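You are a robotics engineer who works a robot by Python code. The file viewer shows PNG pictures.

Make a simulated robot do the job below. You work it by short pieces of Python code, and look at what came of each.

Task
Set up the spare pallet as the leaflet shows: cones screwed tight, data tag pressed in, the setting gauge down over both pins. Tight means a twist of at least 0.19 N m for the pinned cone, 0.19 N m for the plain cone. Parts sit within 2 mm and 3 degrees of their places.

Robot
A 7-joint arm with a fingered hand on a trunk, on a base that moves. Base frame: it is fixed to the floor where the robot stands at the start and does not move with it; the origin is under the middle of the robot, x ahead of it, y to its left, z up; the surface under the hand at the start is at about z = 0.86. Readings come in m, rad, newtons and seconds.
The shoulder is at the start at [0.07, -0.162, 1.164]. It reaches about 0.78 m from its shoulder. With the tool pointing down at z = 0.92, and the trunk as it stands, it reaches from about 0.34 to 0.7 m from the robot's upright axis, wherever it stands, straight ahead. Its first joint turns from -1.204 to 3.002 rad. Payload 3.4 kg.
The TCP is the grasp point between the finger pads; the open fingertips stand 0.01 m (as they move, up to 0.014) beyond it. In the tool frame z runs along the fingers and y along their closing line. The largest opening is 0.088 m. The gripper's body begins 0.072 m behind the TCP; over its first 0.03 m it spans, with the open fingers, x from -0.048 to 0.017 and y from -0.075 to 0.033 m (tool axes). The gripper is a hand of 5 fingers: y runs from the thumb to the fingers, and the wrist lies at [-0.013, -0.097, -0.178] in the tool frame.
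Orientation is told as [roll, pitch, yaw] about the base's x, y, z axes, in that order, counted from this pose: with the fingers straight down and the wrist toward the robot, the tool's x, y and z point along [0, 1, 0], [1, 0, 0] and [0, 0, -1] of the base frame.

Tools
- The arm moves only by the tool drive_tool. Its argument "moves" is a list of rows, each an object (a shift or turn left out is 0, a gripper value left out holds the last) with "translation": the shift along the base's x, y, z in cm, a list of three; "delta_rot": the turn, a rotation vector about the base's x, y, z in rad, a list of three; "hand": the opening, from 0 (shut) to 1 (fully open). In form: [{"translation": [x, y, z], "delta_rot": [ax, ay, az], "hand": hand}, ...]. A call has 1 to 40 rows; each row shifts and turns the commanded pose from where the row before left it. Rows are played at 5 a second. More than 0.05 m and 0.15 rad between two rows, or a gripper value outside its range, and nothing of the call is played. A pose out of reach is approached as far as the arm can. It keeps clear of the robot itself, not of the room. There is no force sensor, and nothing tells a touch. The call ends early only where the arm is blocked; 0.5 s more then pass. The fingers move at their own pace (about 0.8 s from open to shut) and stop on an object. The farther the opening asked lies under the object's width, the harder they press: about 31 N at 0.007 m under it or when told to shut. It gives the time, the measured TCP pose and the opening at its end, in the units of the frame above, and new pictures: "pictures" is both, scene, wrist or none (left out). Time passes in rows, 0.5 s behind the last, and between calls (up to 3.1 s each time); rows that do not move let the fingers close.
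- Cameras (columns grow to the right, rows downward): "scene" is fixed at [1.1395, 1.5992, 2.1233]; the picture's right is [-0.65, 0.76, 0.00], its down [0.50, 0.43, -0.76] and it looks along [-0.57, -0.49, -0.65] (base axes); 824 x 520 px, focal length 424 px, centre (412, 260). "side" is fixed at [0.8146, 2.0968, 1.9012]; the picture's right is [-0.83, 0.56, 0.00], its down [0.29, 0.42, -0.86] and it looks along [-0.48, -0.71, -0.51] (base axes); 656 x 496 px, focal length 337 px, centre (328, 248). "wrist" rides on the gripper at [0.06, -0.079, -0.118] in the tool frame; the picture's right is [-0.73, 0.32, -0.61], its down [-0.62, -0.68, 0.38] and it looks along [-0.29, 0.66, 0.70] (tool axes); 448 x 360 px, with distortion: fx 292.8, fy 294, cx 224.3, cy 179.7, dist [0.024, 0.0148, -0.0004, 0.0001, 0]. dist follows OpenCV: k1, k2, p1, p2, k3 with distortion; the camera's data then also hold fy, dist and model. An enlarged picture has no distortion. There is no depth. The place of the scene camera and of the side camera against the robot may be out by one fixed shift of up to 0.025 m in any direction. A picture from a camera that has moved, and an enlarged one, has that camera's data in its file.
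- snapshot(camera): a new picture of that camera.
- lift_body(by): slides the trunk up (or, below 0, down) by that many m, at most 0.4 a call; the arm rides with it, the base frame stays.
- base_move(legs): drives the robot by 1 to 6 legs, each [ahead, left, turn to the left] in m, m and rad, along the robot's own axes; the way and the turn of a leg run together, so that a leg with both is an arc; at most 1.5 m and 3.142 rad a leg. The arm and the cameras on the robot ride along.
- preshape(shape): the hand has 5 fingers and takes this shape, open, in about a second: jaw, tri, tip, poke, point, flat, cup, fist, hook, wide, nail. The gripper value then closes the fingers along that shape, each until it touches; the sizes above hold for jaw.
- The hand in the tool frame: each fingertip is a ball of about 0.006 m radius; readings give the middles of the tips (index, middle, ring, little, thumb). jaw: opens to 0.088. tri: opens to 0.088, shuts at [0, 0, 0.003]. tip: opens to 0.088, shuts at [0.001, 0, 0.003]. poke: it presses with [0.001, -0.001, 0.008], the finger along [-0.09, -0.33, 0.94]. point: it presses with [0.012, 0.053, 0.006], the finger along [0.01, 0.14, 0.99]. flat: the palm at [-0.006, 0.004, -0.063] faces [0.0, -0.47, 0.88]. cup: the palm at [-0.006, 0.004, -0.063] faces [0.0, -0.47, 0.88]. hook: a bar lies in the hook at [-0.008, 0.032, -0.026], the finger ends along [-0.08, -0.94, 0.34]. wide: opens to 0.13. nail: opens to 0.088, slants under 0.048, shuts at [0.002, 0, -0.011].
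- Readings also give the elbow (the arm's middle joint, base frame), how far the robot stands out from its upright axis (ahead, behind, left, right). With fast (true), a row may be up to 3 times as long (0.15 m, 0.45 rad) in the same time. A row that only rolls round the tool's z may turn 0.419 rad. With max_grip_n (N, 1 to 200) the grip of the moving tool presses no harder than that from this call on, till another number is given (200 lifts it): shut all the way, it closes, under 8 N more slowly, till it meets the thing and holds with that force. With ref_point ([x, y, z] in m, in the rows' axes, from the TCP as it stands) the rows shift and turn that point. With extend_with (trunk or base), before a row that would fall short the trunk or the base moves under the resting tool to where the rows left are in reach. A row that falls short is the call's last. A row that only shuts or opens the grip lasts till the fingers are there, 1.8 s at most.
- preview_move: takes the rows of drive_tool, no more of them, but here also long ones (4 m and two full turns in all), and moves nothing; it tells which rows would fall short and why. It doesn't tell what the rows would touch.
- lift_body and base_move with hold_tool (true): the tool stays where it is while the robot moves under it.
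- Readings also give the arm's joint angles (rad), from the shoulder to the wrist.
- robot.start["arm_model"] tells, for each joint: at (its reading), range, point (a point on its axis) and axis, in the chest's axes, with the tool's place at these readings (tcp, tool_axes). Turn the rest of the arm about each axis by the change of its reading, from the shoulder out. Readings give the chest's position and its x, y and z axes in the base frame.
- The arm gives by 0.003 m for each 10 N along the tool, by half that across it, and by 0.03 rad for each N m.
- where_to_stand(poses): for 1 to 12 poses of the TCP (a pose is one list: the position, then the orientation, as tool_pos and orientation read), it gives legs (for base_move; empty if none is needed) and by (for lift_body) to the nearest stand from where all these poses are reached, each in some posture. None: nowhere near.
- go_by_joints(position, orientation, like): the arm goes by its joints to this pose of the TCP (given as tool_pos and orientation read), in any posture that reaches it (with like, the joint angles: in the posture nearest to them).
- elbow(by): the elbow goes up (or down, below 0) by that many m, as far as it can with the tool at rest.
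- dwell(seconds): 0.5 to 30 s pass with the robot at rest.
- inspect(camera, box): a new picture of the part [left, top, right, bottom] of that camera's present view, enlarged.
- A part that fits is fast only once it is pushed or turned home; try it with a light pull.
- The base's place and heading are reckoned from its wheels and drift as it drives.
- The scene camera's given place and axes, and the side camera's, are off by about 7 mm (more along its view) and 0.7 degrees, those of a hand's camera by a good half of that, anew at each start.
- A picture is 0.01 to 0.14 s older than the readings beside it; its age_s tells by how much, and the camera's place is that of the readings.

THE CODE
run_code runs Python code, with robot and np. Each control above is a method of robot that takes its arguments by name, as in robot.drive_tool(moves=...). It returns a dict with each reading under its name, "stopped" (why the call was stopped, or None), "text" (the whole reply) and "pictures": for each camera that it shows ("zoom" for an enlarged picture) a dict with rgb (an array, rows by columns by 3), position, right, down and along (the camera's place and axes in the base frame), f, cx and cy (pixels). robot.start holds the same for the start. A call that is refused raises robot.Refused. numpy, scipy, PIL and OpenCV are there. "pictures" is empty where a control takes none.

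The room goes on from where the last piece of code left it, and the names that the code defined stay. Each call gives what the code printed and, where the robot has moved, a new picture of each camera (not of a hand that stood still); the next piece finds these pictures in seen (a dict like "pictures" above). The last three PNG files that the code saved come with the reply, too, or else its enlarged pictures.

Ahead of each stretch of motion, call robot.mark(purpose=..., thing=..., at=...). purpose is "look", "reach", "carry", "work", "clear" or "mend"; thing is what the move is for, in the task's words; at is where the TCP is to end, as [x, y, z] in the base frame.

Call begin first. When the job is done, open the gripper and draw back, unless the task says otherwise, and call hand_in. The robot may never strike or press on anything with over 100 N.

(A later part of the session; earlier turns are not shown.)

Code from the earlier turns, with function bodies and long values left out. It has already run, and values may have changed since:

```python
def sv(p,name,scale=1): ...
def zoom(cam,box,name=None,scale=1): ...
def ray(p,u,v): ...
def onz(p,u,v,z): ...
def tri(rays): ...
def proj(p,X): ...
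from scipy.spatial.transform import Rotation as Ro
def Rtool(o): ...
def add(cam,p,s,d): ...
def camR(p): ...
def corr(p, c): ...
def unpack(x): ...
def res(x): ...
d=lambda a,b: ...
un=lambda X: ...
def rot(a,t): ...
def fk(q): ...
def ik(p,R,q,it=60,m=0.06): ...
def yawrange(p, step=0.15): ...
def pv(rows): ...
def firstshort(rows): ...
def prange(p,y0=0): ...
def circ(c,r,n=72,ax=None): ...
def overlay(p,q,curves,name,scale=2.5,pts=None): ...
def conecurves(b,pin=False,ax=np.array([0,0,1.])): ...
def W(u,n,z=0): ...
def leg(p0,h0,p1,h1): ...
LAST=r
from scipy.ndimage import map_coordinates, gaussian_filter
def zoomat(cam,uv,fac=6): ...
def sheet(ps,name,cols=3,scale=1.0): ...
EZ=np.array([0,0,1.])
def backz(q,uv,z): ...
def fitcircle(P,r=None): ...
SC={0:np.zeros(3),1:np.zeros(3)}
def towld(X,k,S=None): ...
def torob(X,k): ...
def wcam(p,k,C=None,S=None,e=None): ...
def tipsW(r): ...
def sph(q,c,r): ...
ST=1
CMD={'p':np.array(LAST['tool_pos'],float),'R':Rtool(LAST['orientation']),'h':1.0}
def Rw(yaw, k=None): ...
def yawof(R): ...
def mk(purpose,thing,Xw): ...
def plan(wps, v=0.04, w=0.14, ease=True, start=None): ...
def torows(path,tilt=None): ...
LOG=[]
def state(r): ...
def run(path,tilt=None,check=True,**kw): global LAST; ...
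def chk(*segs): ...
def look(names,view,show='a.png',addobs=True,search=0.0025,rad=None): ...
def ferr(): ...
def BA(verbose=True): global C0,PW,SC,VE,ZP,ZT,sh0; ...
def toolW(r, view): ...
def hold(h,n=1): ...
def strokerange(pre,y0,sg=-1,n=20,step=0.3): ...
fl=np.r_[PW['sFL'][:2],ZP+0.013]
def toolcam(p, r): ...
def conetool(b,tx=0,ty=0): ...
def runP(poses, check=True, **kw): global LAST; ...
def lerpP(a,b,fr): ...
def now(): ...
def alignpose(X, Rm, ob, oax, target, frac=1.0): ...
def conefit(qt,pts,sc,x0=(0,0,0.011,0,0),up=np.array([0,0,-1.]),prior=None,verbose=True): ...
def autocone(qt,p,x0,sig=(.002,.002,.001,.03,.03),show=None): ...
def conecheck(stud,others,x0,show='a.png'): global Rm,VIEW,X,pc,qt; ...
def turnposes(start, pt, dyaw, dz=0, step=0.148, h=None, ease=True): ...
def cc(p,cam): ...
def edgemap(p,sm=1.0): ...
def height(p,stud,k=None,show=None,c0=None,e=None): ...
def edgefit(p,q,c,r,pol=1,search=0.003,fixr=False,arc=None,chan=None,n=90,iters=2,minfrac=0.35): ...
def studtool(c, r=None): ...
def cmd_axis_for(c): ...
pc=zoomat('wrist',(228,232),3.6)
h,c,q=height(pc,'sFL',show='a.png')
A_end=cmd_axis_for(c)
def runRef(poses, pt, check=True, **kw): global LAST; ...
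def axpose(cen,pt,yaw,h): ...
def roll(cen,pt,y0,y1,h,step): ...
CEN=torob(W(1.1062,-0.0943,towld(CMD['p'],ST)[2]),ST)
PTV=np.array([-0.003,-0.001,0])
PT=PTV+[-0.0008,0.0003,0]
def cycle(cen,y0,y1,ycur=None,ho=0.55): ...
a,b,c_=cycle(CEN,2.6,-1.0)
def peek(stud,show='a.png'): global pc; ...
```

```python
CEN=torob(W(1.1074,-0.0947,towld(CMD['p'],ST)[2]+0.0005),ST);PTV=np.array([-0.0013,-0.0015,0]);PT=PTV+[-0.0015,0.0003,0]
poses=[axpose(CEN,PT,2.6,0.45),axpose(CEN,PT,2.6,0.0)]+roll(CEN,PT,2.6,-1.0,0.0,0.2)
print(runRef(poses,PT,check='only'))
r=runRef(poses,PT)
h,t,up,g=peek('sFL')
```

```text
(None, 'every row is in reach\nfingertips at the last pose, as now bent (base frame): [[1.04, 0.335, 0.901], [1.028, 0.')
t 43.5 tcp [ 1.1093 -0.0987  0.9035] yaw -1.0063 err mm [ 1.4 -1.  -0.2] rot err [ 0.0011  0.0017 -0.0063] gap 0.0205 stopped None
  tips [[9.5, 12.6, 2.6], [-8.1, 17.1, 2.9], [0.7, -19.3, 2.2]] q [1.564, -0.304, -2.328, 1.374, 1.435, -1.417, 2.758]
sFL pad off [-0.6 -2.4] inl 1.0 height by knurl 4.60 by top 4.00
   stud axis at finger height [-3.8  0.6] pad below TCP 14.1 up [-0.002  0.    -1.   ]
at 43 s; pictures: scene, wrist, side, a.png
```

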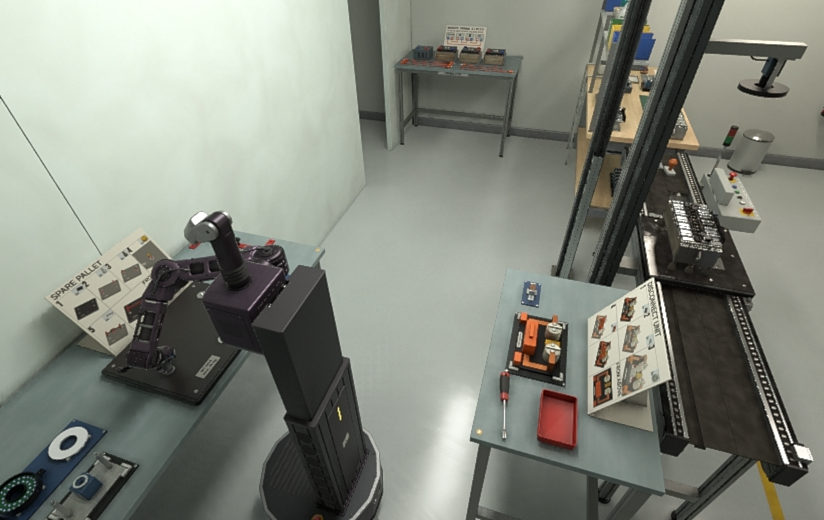

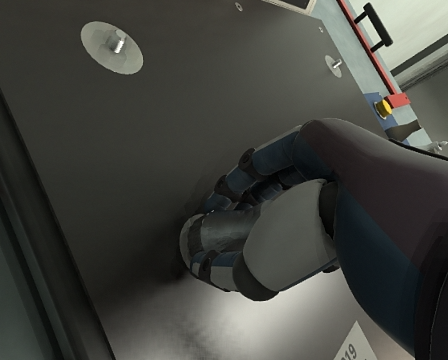

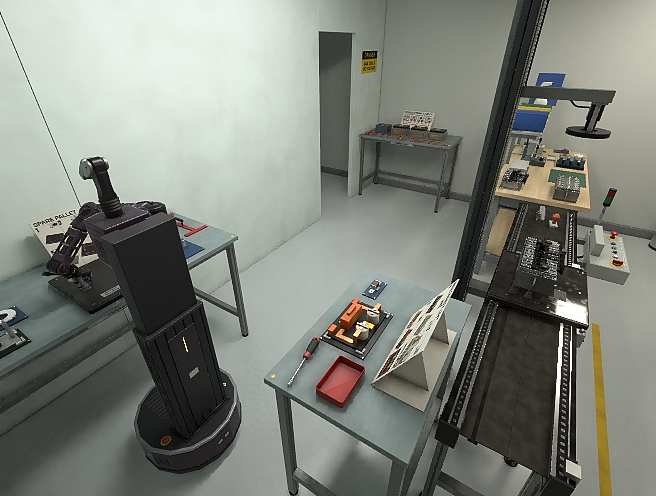

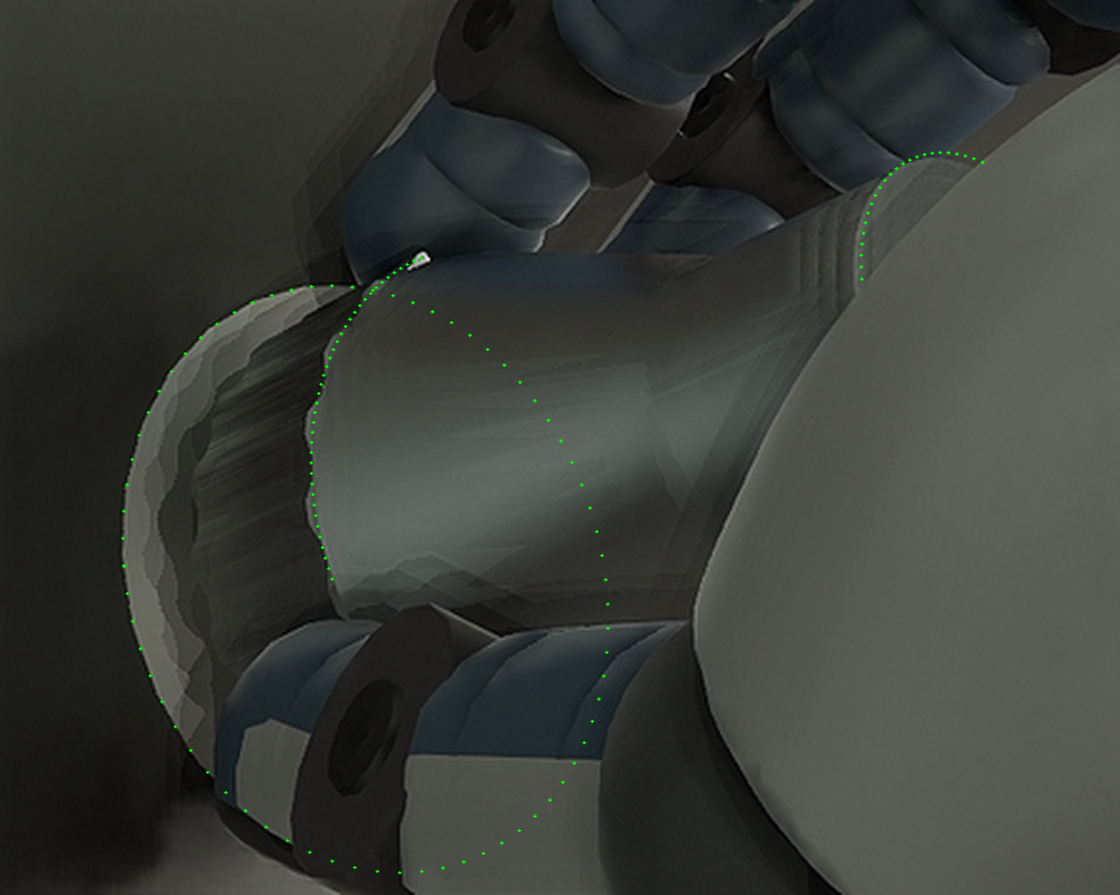

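```python
PT=PTV+[-0.0006,0.0003,0]
def docycle(cen,y0,y1,ho=0.55,sb=0.33,sf=0.22,**kw):
    yc=CMD['yaw']
    first=[(CMD['p'].copy(),CMD['R'].copy(),ho)] if CMD['h']<0.3 else []
    poses=first+[axpose(cen,PT,yc+0.12,ho)]+roll(cen,PT,yc+0.12,y0,ho,sb)+[axpose(cen,PT,y0,0.0)]+roll(cen,PT,y0,y1,0.0,sf)
    return runRef(poses,PT,**kw)
for i in range(2):
    r=docycle(CEN,2.6,-0.88);print(r['chest position'])
    h,t,up,g=peek('sFL','ab'[i]+'.png')
    if r['stopped']: break
```

```text
t 52.7 tcp [ 1.1095 -0.0964  0.9041] yaw -0.8873 err mm [1.8 0.5 0.4] rot err [-0.0031  0.0004 -0.0073] gap 0.02 stopped None
  tips [[7.4, 14.4, 3.1], [-7.2, 17.2, 2.8], [0.7, -19.3, 2.2]] q [1.548, -0.272, -2.311, 1.431, 1.323, -1.417, 2.717]
[0.8021, 0.7359, 1.2794]
sFL pad off [ 0.4 -3. ] inl 1.0 height by knurl 3.85 by top 2.90
   stud axis at finger height [-1.1  1.3] pad below TCP 14.7 up [ 0.001  0.003 -1.   ]
t 61.8 tcp [ 1.11   -0.0969  0.9037] yaw -0.8803 err mm [2.3 0.  0. ] rot err [-0.0015  0.0107 -0.0003] gap 0.0199 stopped None
  tips [[7.5, 12.4, 3.2], [-5.5, 17.0, 2.8], [1.2, -20.1, 2.2]] q [1.546, -0.269, -2.306, 1.433, 1.319, -1.426, 2.705]
[0.8031, 0.7336, 1.2784]
sFL pad off [-0.4 -2.6] inl 1.0 height by knurl 3.25 by top 2.50
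   stud axis at finger height [-2.6  1.8] pad below TCP 14.3 up [-0.009  0.006 -1.   ]
at 62 s; pictures: scene, wrist, side, a.png, b.png
```

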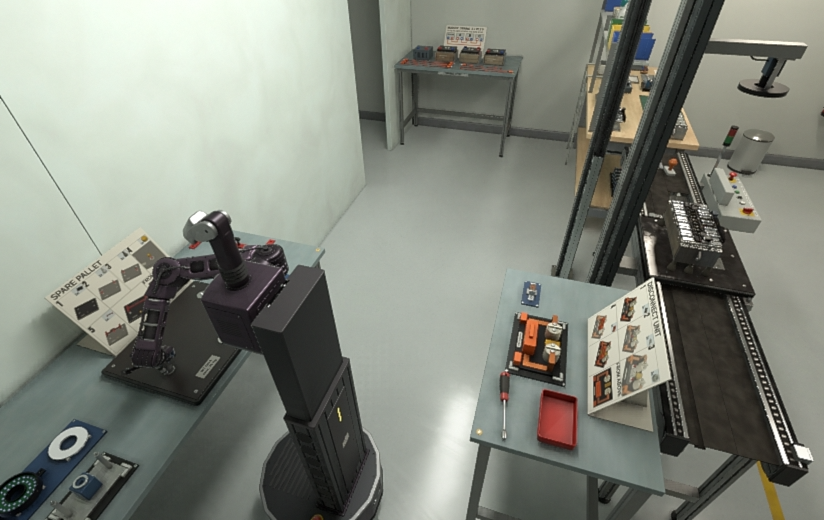

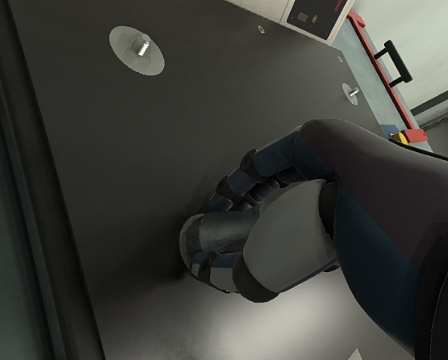

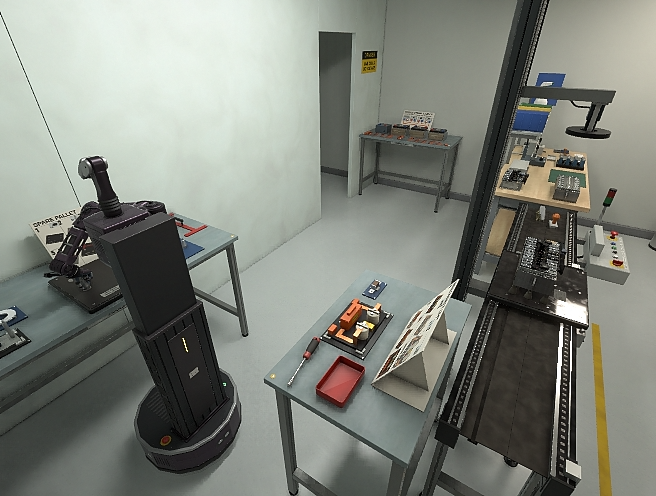

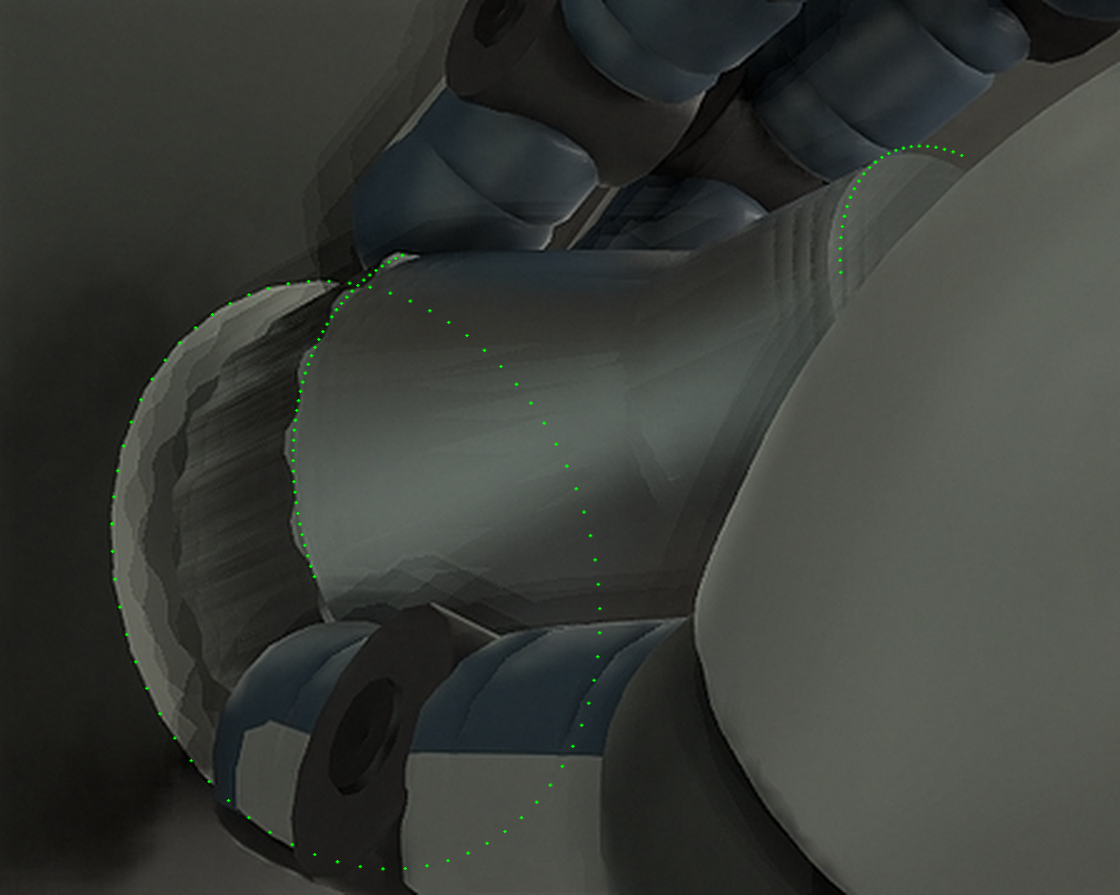

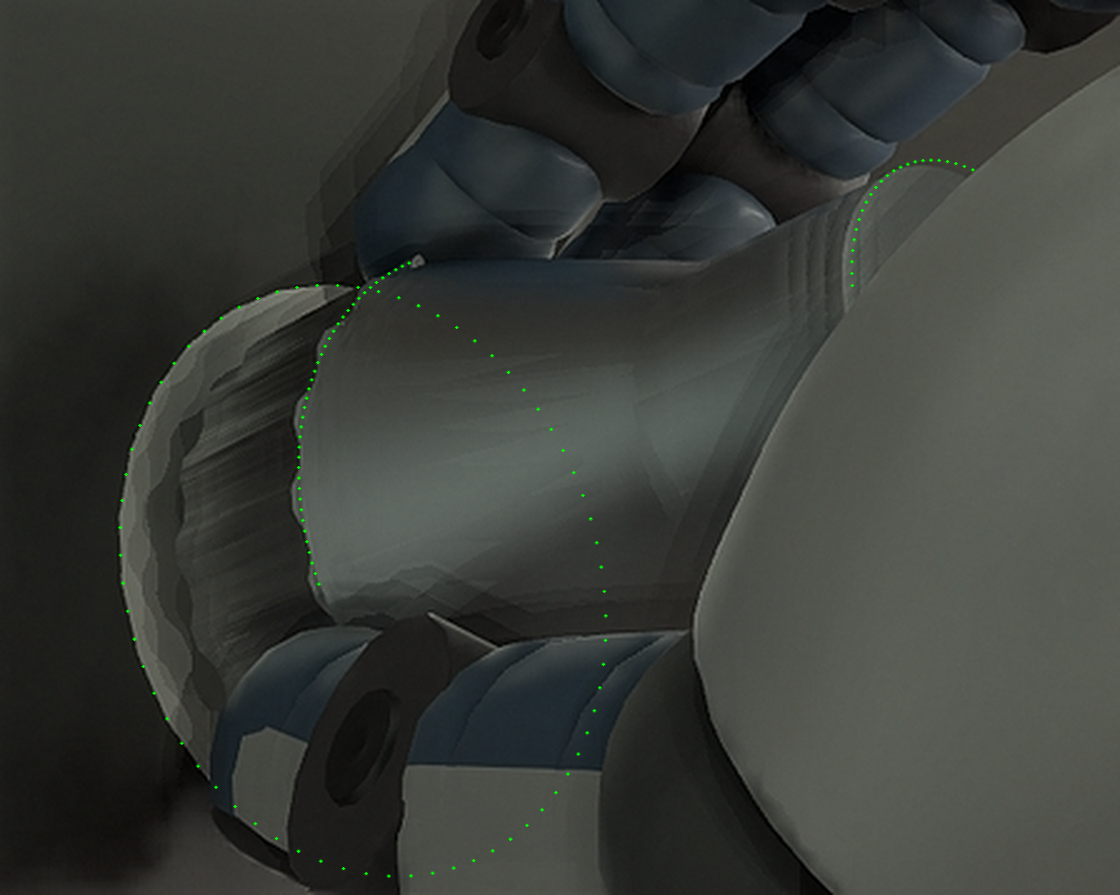

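```python
for i in range(3):
    CEN=CEN-[0,0,[0.0006,0.0006,0.0003][i]]
    r=docycle(CEN,2.6,-0.8);print(r['chest position'])
    h,t,up,g=peek('sFL','abc'[i]+'.png')
    if r['stopped'] or h<0.0012: break
```

```text
t 70.9 tcp [ 1.1101 -0.0964  0.9034] yaw -0.8023 err mm [2.2 0.5 0.3] rot err [ 0.0027  0.0043 -0.0023] gap 0.0191 stopped None
  tips [[7.4, 13.9, 3.6], [-7.2, 16.8, 3.8], [1.2, -20.1, 2.2]] q [1.559, -0.246, -2.293, 1.487, 1.265, -1.415, 2.681]
[0.8024, 0.7342, 1.2751]
sFL pad off [-0.1 -2.8] inl 1.0 height by knurl 2.65 by top 1.95
   stud axis at finger height [-2.2  2. ] pad below TCP 14.0 up [-0.005 -0.001 -1.   ]
t 80.2 tcp [ 1.1076 -0.0951  0.9028] yaw -0.8023 err mm [-0.3  1.8  0.3] rot err [ 0.0025  0.0065 -0.0023] gap 0.0213 stopped None
  tips [[6.6, 16.0, 3.3], [-7.8, 17.2, 3.0], [-0.5, -19.8, 1.6]] q [1.564, -0.246, -2.293, 1.491, 1.272, -1.415, 2.677]
[0.8003, 0.7348, 1.2723]
sFL pad off [-0.1 -1.3] inl 1.0 height by knurl 2.00 by top 1.40
   stud axis at finger height [-0.6  0. ] pad below TCP 13.4 up [-0.007  0.    -1.   ]
t 88.9 tcp [ 1.1088 -0.0965  0.9024] yaw -0.8043 err mm [0.9 0.4 0.2] rot err [ 0.0011  0.0028 -0.0043] gap 0.0197 stopped None
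  tips [[6.9, 14.0, 3.2], [-9.0, 17.2, 4.9], [0.3, -19.1, 2.0]] q [1.557, -0.241, -2.283, 1.491, 1.26, -1.428, 2.679]
[0.802, 0.7335, 1.2719]
sFL pad off [ 0.4 -2. ] inl 0.97 height by knurl 1.20 by top 0.50
   stud axis at finger height [-1.5  0. ] pad below TCP 13.0 up [-0.003  0.    -1.   ]
at 89 s; pictures: scene, wrist, side, a.png, b.png, c.png
```

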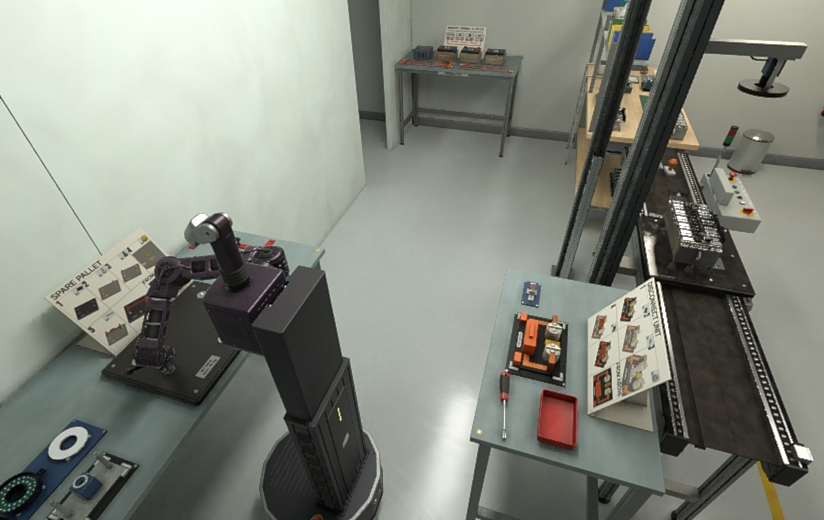

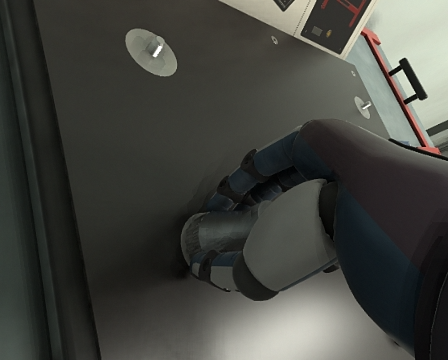

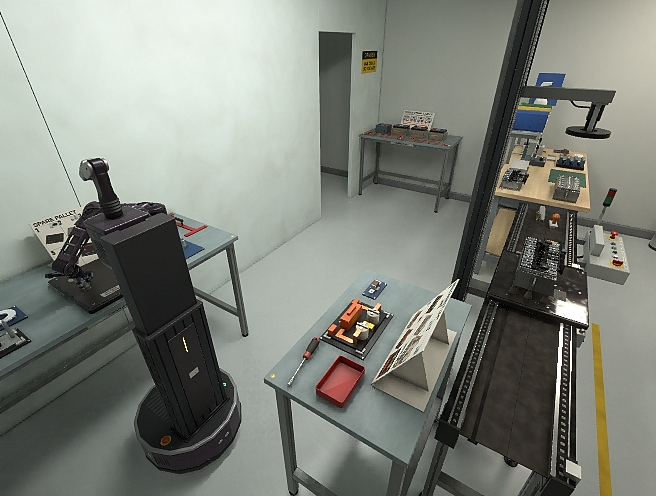

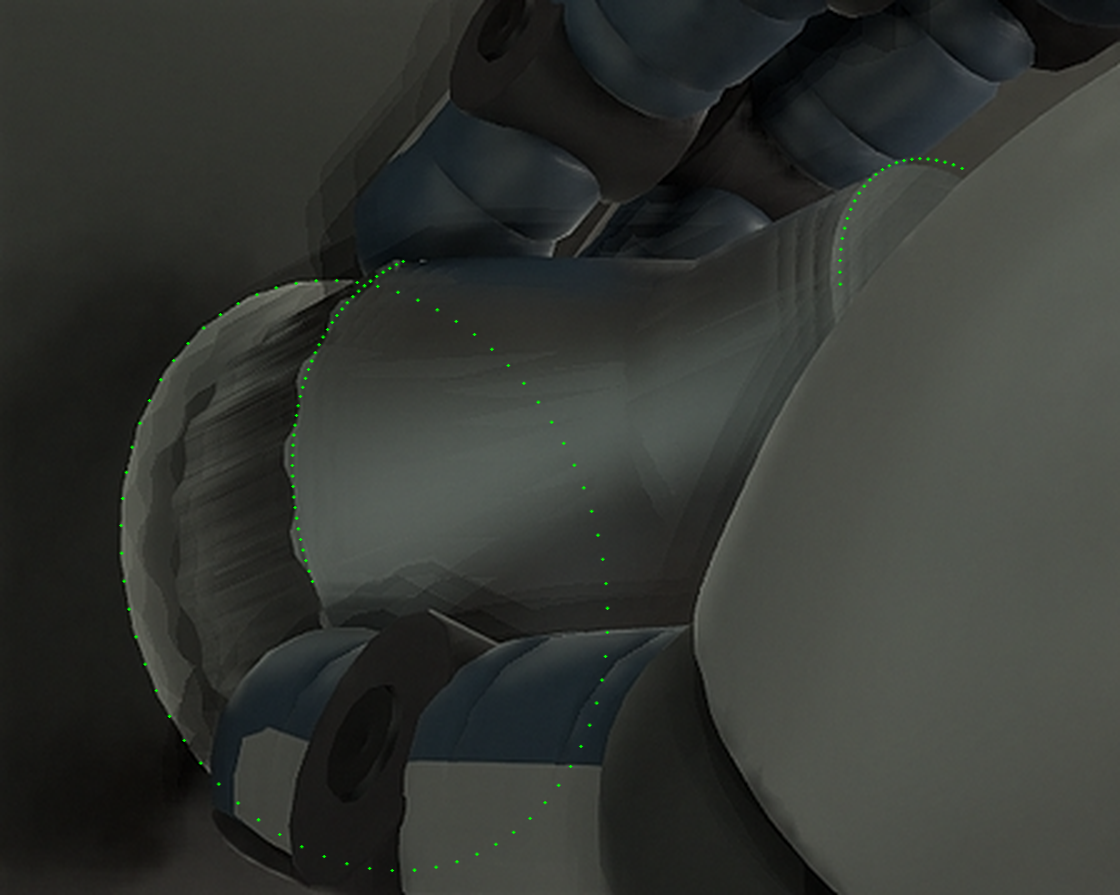

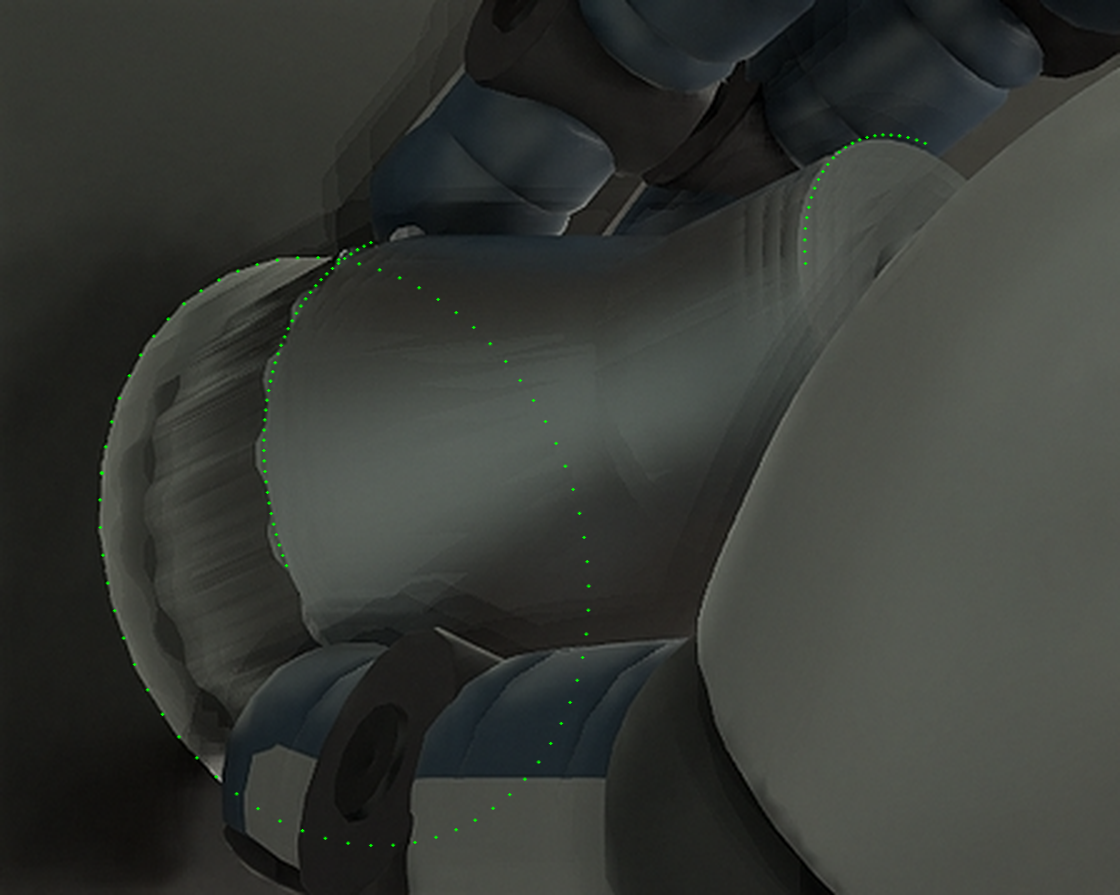

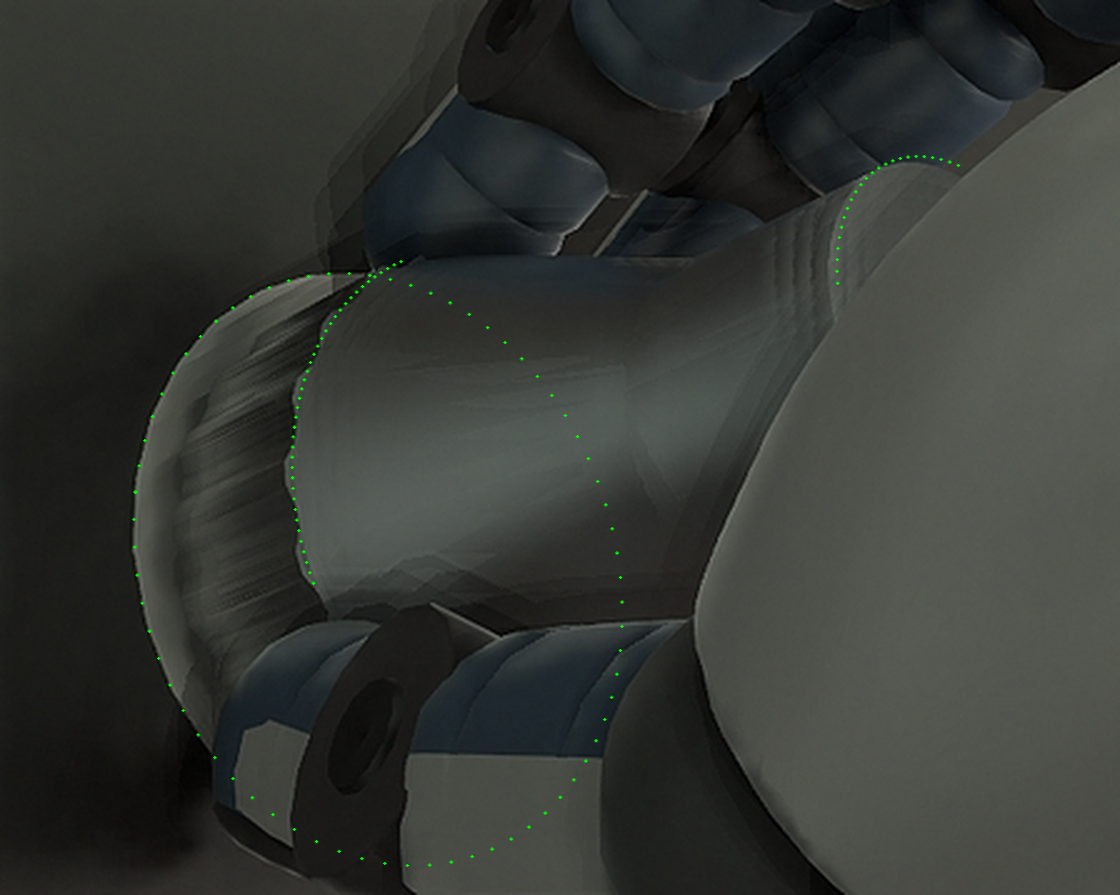

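```python
def unwrap(p,q,c,h,az0,az1,n=400):
    a=np.linspace(az0,az1,n);rows=[]
    for hh,rr in [(h+0.012,r_) for r_ in np.linspace(0.0145,0.0166,18)]+[(z,0.0166) for z in np.linspace(h+0.012,h-0.001,50)]:
        uv=proj(q,c+np.stack([rr*np.cos(a),rr*np.sin(a),0*a+hh],1))
        rows.append(np.stack([map_coordinates(p['rgb'][...,k].astype(float),[uv[:,1],uv[:,0]],order=1) for k in range(3)],1))
    return a,np.array(rows)
def phase(stud,NK=20):
    h,c,q=height(pc,stud);d=q['position']-c;az=np.arctan2(d[1],d[0])
    a,im=unwrap(pc,q,c,h,az-1.25,az+0.1);g=im[12:18].mean((0,2));g=g-gaussian_filter(g,40)
    amp=[abs((g*np.exp(1j*k*a)).mean()) for k in range(14,30)]
    z=(g*np.exp(1j*NK*a)).mean();pw=np.angle(z)/NK;ph=np.angle(z*np.exp(-1j*NK*az))/NK
    print('   knurl: best count',14+int(np.argmax(amp)),'phase in room %.3f, against the hand %.3f (period %.3f)'%(pw,ph,2*np.pi/NK))
    return np.clip(im*2,0,255).astype(np.uint8)
yc=CMD['yaw'];ho=0.55
poses=[(CMD['p'].copy(),CMD['R'].copy(),ho),axpose(CEN,PT,yc+0.12,ho)]+roll(CEN,PT,yc+0.12,2.6,ho,0.33)+[axpose(CEN,PT,2.6,0.0)]
phase('sFL')
r=runRef(poses,PT);peek('sFL');UW=[phase('sFL')]
r=runRef(roll(CEN,PT,2.6,0.9,0.0,0.2),PT);peek('sFL','b.png');UW.append(phase('sFL'))
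sheet(UW,'c.png',1,2.5)
```

```text
sFL pad off [ 0.4 -2. ] inl 0.97 height by knurl 1.20 by top 0.50
   knurl: best count 20 phase in room 0.114, against the hand -0.089 (period 0.314)
t 94.2 tcp [ 1.1064 -0.0916  0.9036] yaw 2.5987 err mm [0.  1.1 1.4] rot err [ 0.0019 -0.0012 -0.0013] gap 0.0281 stopped None
  tips [[8.5, 16.2, 4.1], [-6.7, 18.8, 2.8], [0.6, -23.4, 2.4]] q [1.477, -0.012, -2.215, 1.004, -0.559, 1.148, 1.141]
sFL pad off [-0.3  0.8] inl 1.0 height by knurl 1.50 by top 0.75
   stud axis at finger height [-1.1 -0.6] pad below TCP 14.2 up [-0.001  0.002 -1.   ]
sFL pad off [-0.3  0.8] inl 1.0 height by knurl 1.50 by top 0.75
   knurl: best count 20 phase in room 0.113, against the hand -0.035 (period 0.314)
t 97.0 tcp [ 1.1108 -0.0918  0.9021] yaw 0.9047 err mm [ 1.3  2.2 -0.1] rot err [0.0022 0.0005 0.0047] gap 0.021 stopped None
  tips [[7.7, 13.7, 2.3], [-6.5, 17.9, 3.3], [-4.2, -18.9, 1.9]] q [1.728, 0.068, -2.508, 1.82, 0.239, -0.473, 1.918]
sFL pad off [ 1.1 -0.7] inl 1.0 height by knurl 1.05 by top 0.35
   stud axis at finger height [-3.3 -0.4] pad below TCP 12.7 up [ 0.002 -0.001 -1.   ]
sFL pad off [ 1.1 -0.7] inl 1.0 height by knurl 1.05 by top 0.35
   knurl: best count 20 phase in room -0.075, against the hand -0.098 (period 0.314)
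at 97 s; pictures: scene, wrist, side, a.png, b.png, c.png
```

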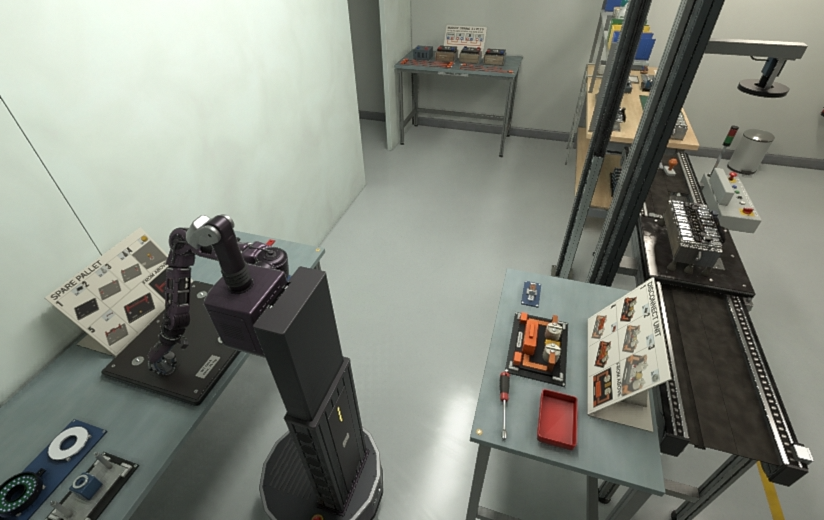

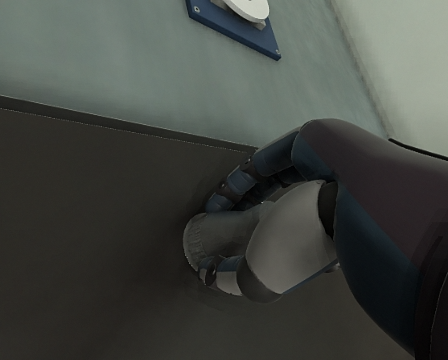

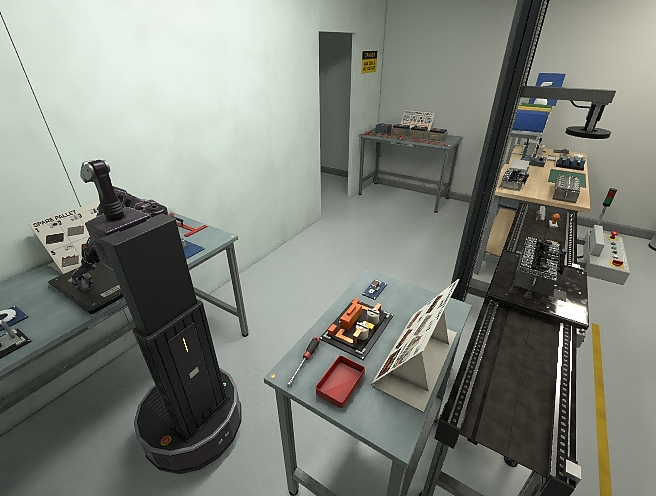

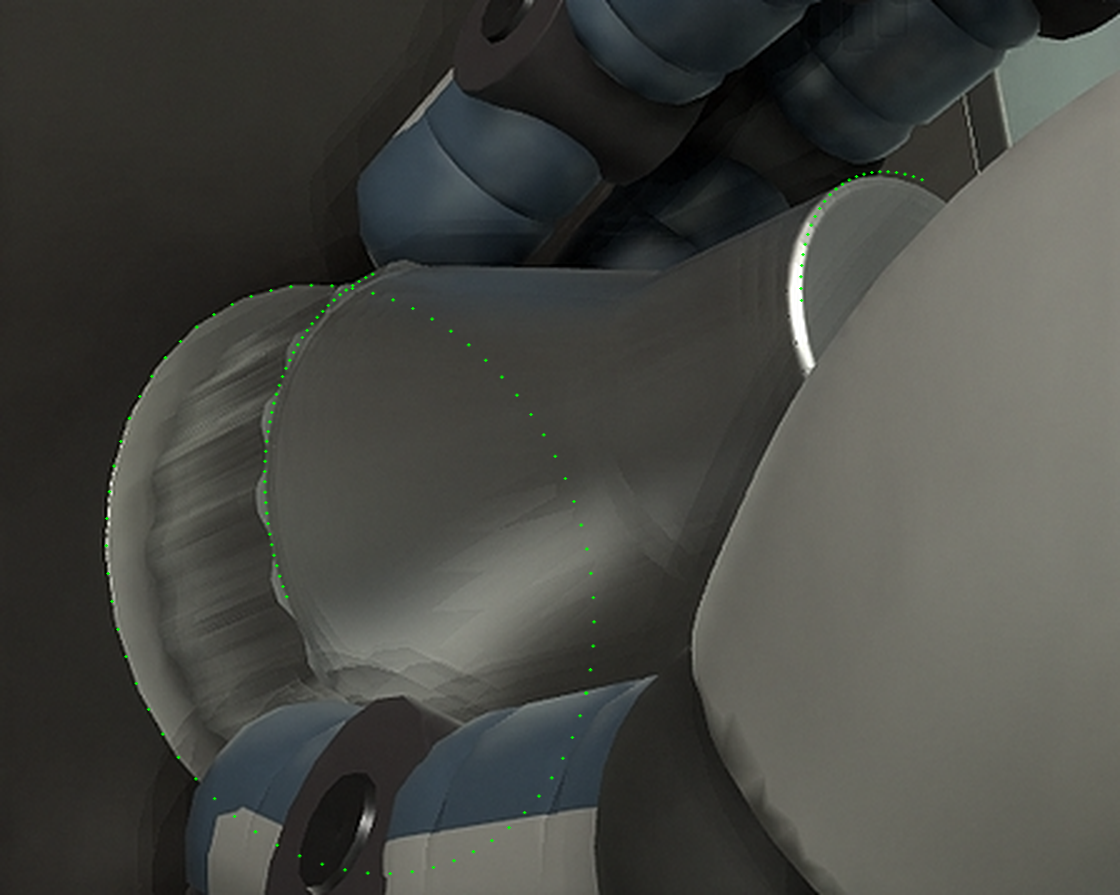

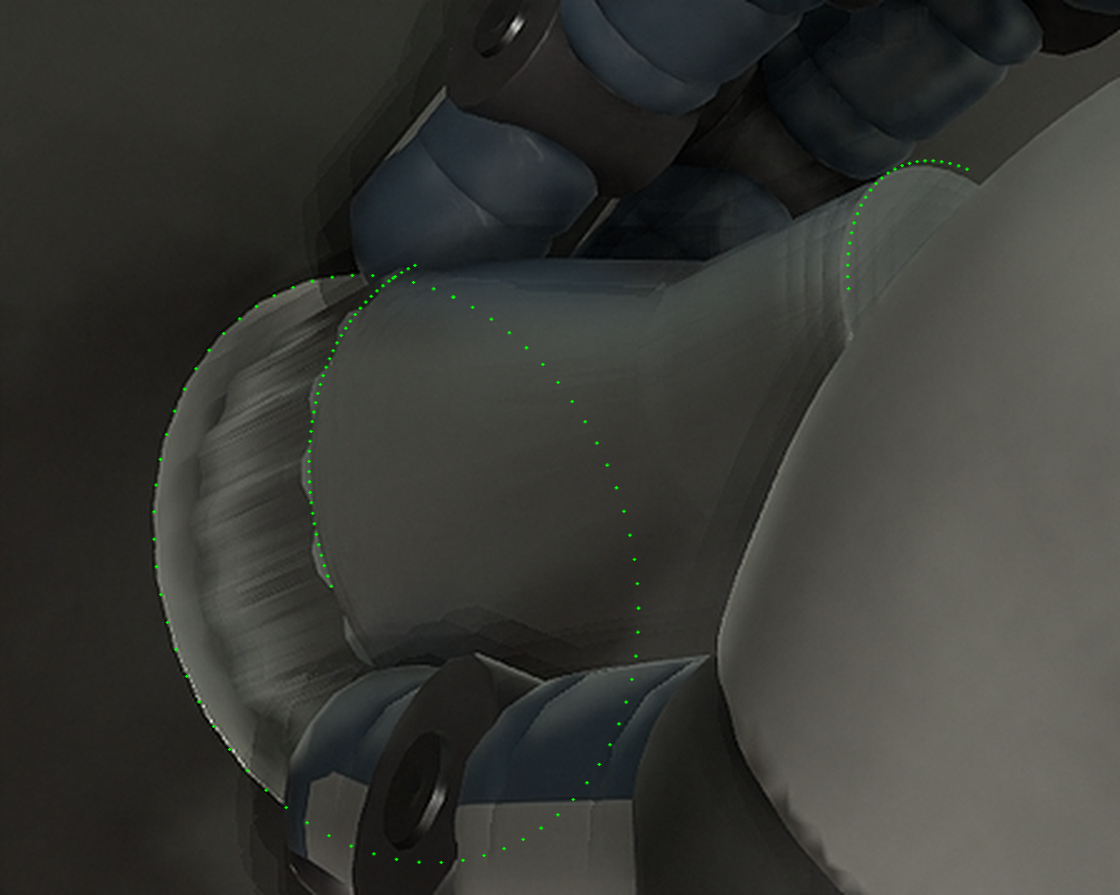

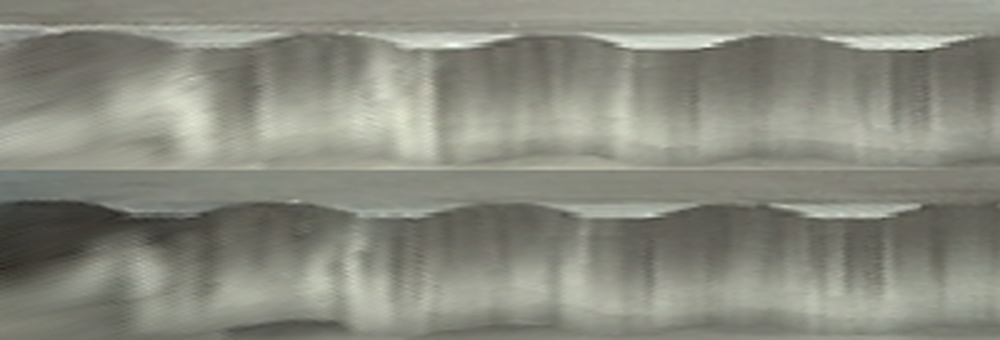

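```python
r=runRef(roll(CEN,PT,0.9,-0.6,0.0,0.2),PT);peek('sFL','b.png');UW.append(phase('sFL'))
sheet(UW,'c.png',1,2.5)
```

```text
t 99.3 tcp [ 1.111  -0.1036  0.9068] yaw -0.6013 err mm [ 2.7 -6.8  4.6] rot err [-0.0174  0.005  -0.0013] gap 0.0089 stopped None
  tips [[7.8, 5.2, 3.7], [-6.1, 12.6, 2.7], [10.9, -0.6, -2.2]] q [1.587, -0.178, -2.248, 1.606, 1.117, -1.424, 2.573]
sFL pad off [ 0.8 -3.3] inl 0.97 height by knurl 1.15 by top 6.65
   stud axis at finger height [-6.3 -4.2] pad below TCP 17.3 up [-0.002  0.018 -1.   ]
sFL pad off [ 0.8 -3.3] inl 0.97 height by knurl 1.15 by top 6.65
   knurl: best count 19 phase in room 0.004, against the hand -0.036 (period 0.314)
at 99 s; pictures: scene, wrist, side, b.png, c.png
```

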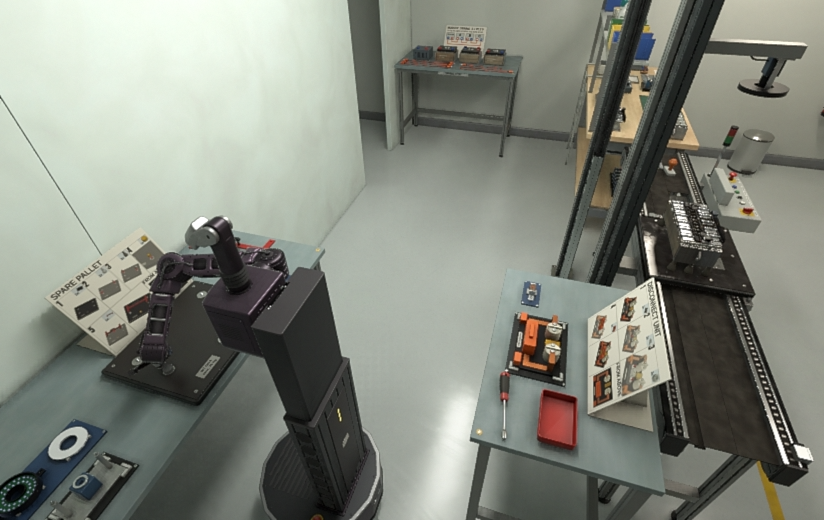

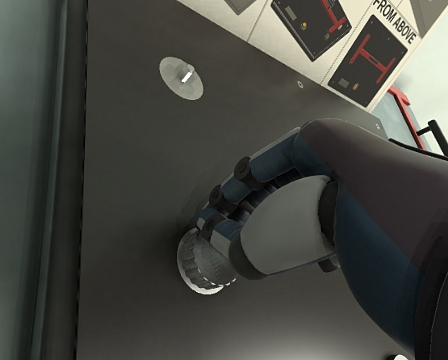

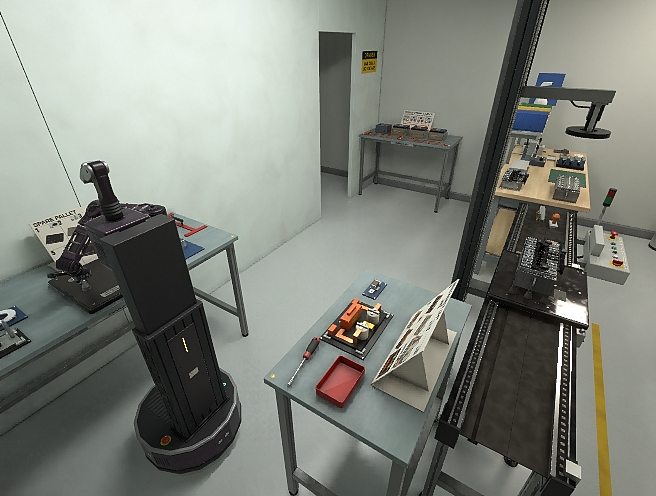

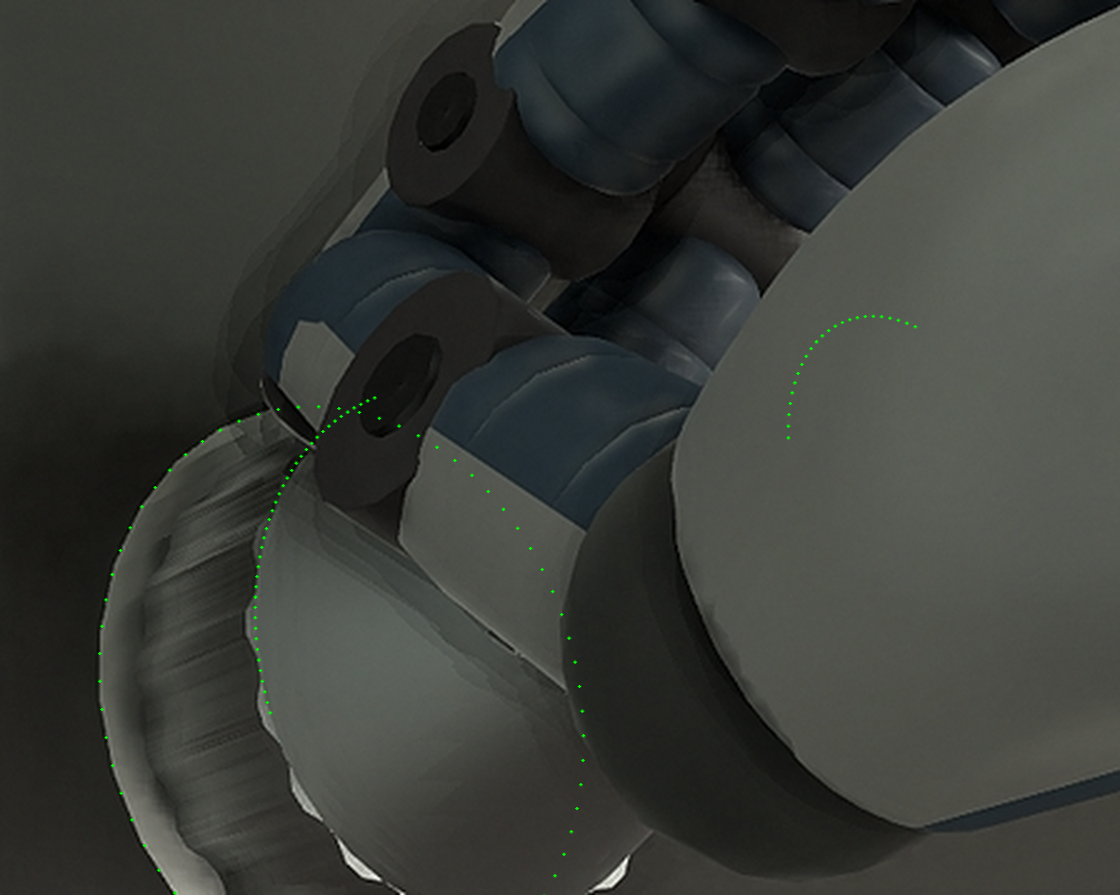

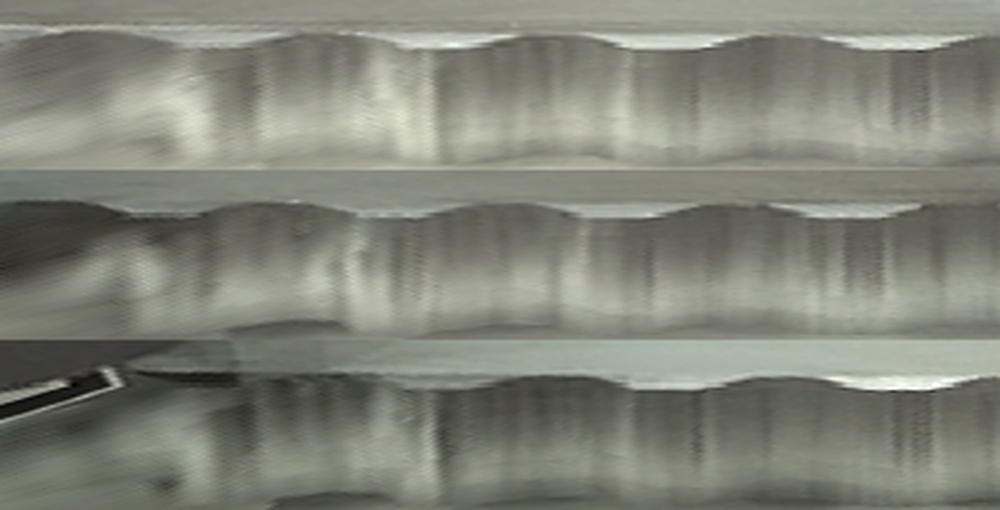

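```python
mk('mend','pinned cone',fl)
print(LAST['fingertips'])
e=np.array(LAST['tool_pos'])-CMD['p']
r=runRef([(CMD['p']+0.6*e,CMD['R'],0.2),(CMD['p']+0.6*e,CMD['R'],0.55),axpose(CEN,PT,-0.6,0.55)],PT)
peek('sFL','a.png');UW.append(phase('sFL'))
h,c,q=height(pc,'sFL');d=q['position']-c;az=np.arctan2(d[1],d[0])
a_,im=unwrap(pc,q,c,h,az-1.3,az+1.1,700);sheet([np.clip(im*2,0,255).astype(np.uint8)]+UW,'c.png',1,2)
psc=zoom('scene',[150,352,186,384],'b.png',1.3)
```

```text
[[0.0078, 0.0052, 0.0037], [-0.0061, 0.0126, 0.0027], [-0.0213, -0.0046, -0.0558], [-0.0313, -0.0052, -0.0595], [0.0109, -0.0006, -0.0022]]
t 100.7 tcp [ 1.1092 -0.0961  0.903 ] yaw -0.6013 err mm [0.9 0.7 0.8] rot err [-0.0016  0.0023 -0.0013] gap 0.0498 stopped None
  tips [[6.8, 29.8, 3.0], [-7.1, 29.8, 3.6], [-0.6, -30.5, 3.4]] q [1.573, -0.173, -2.248, 1.611, 1.114, -1.419, 2.578]
sFL pad off [ 1.5 -3. ] inl 1.0 height by knurl 0.30 by top 0.15
   stud axis at finger height [-0.1  0.4] pad below TCP 13.6 up [-0.002  0.002 -1.   ]
sFL pad off [ 1.5 -3. ] inl 1.0 height by knurl 0.30 by top 0.15
   knurl: best count 20 phase in room -0.014, against the hand -0.119 (period 0.314)
sFL pad off [ 1.5 -3. ] inl 1.0 height by knurl 0.30 by top 0.15
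at 101 s; pictures: scene, wrist, side, a.png, c.png, b.png
```

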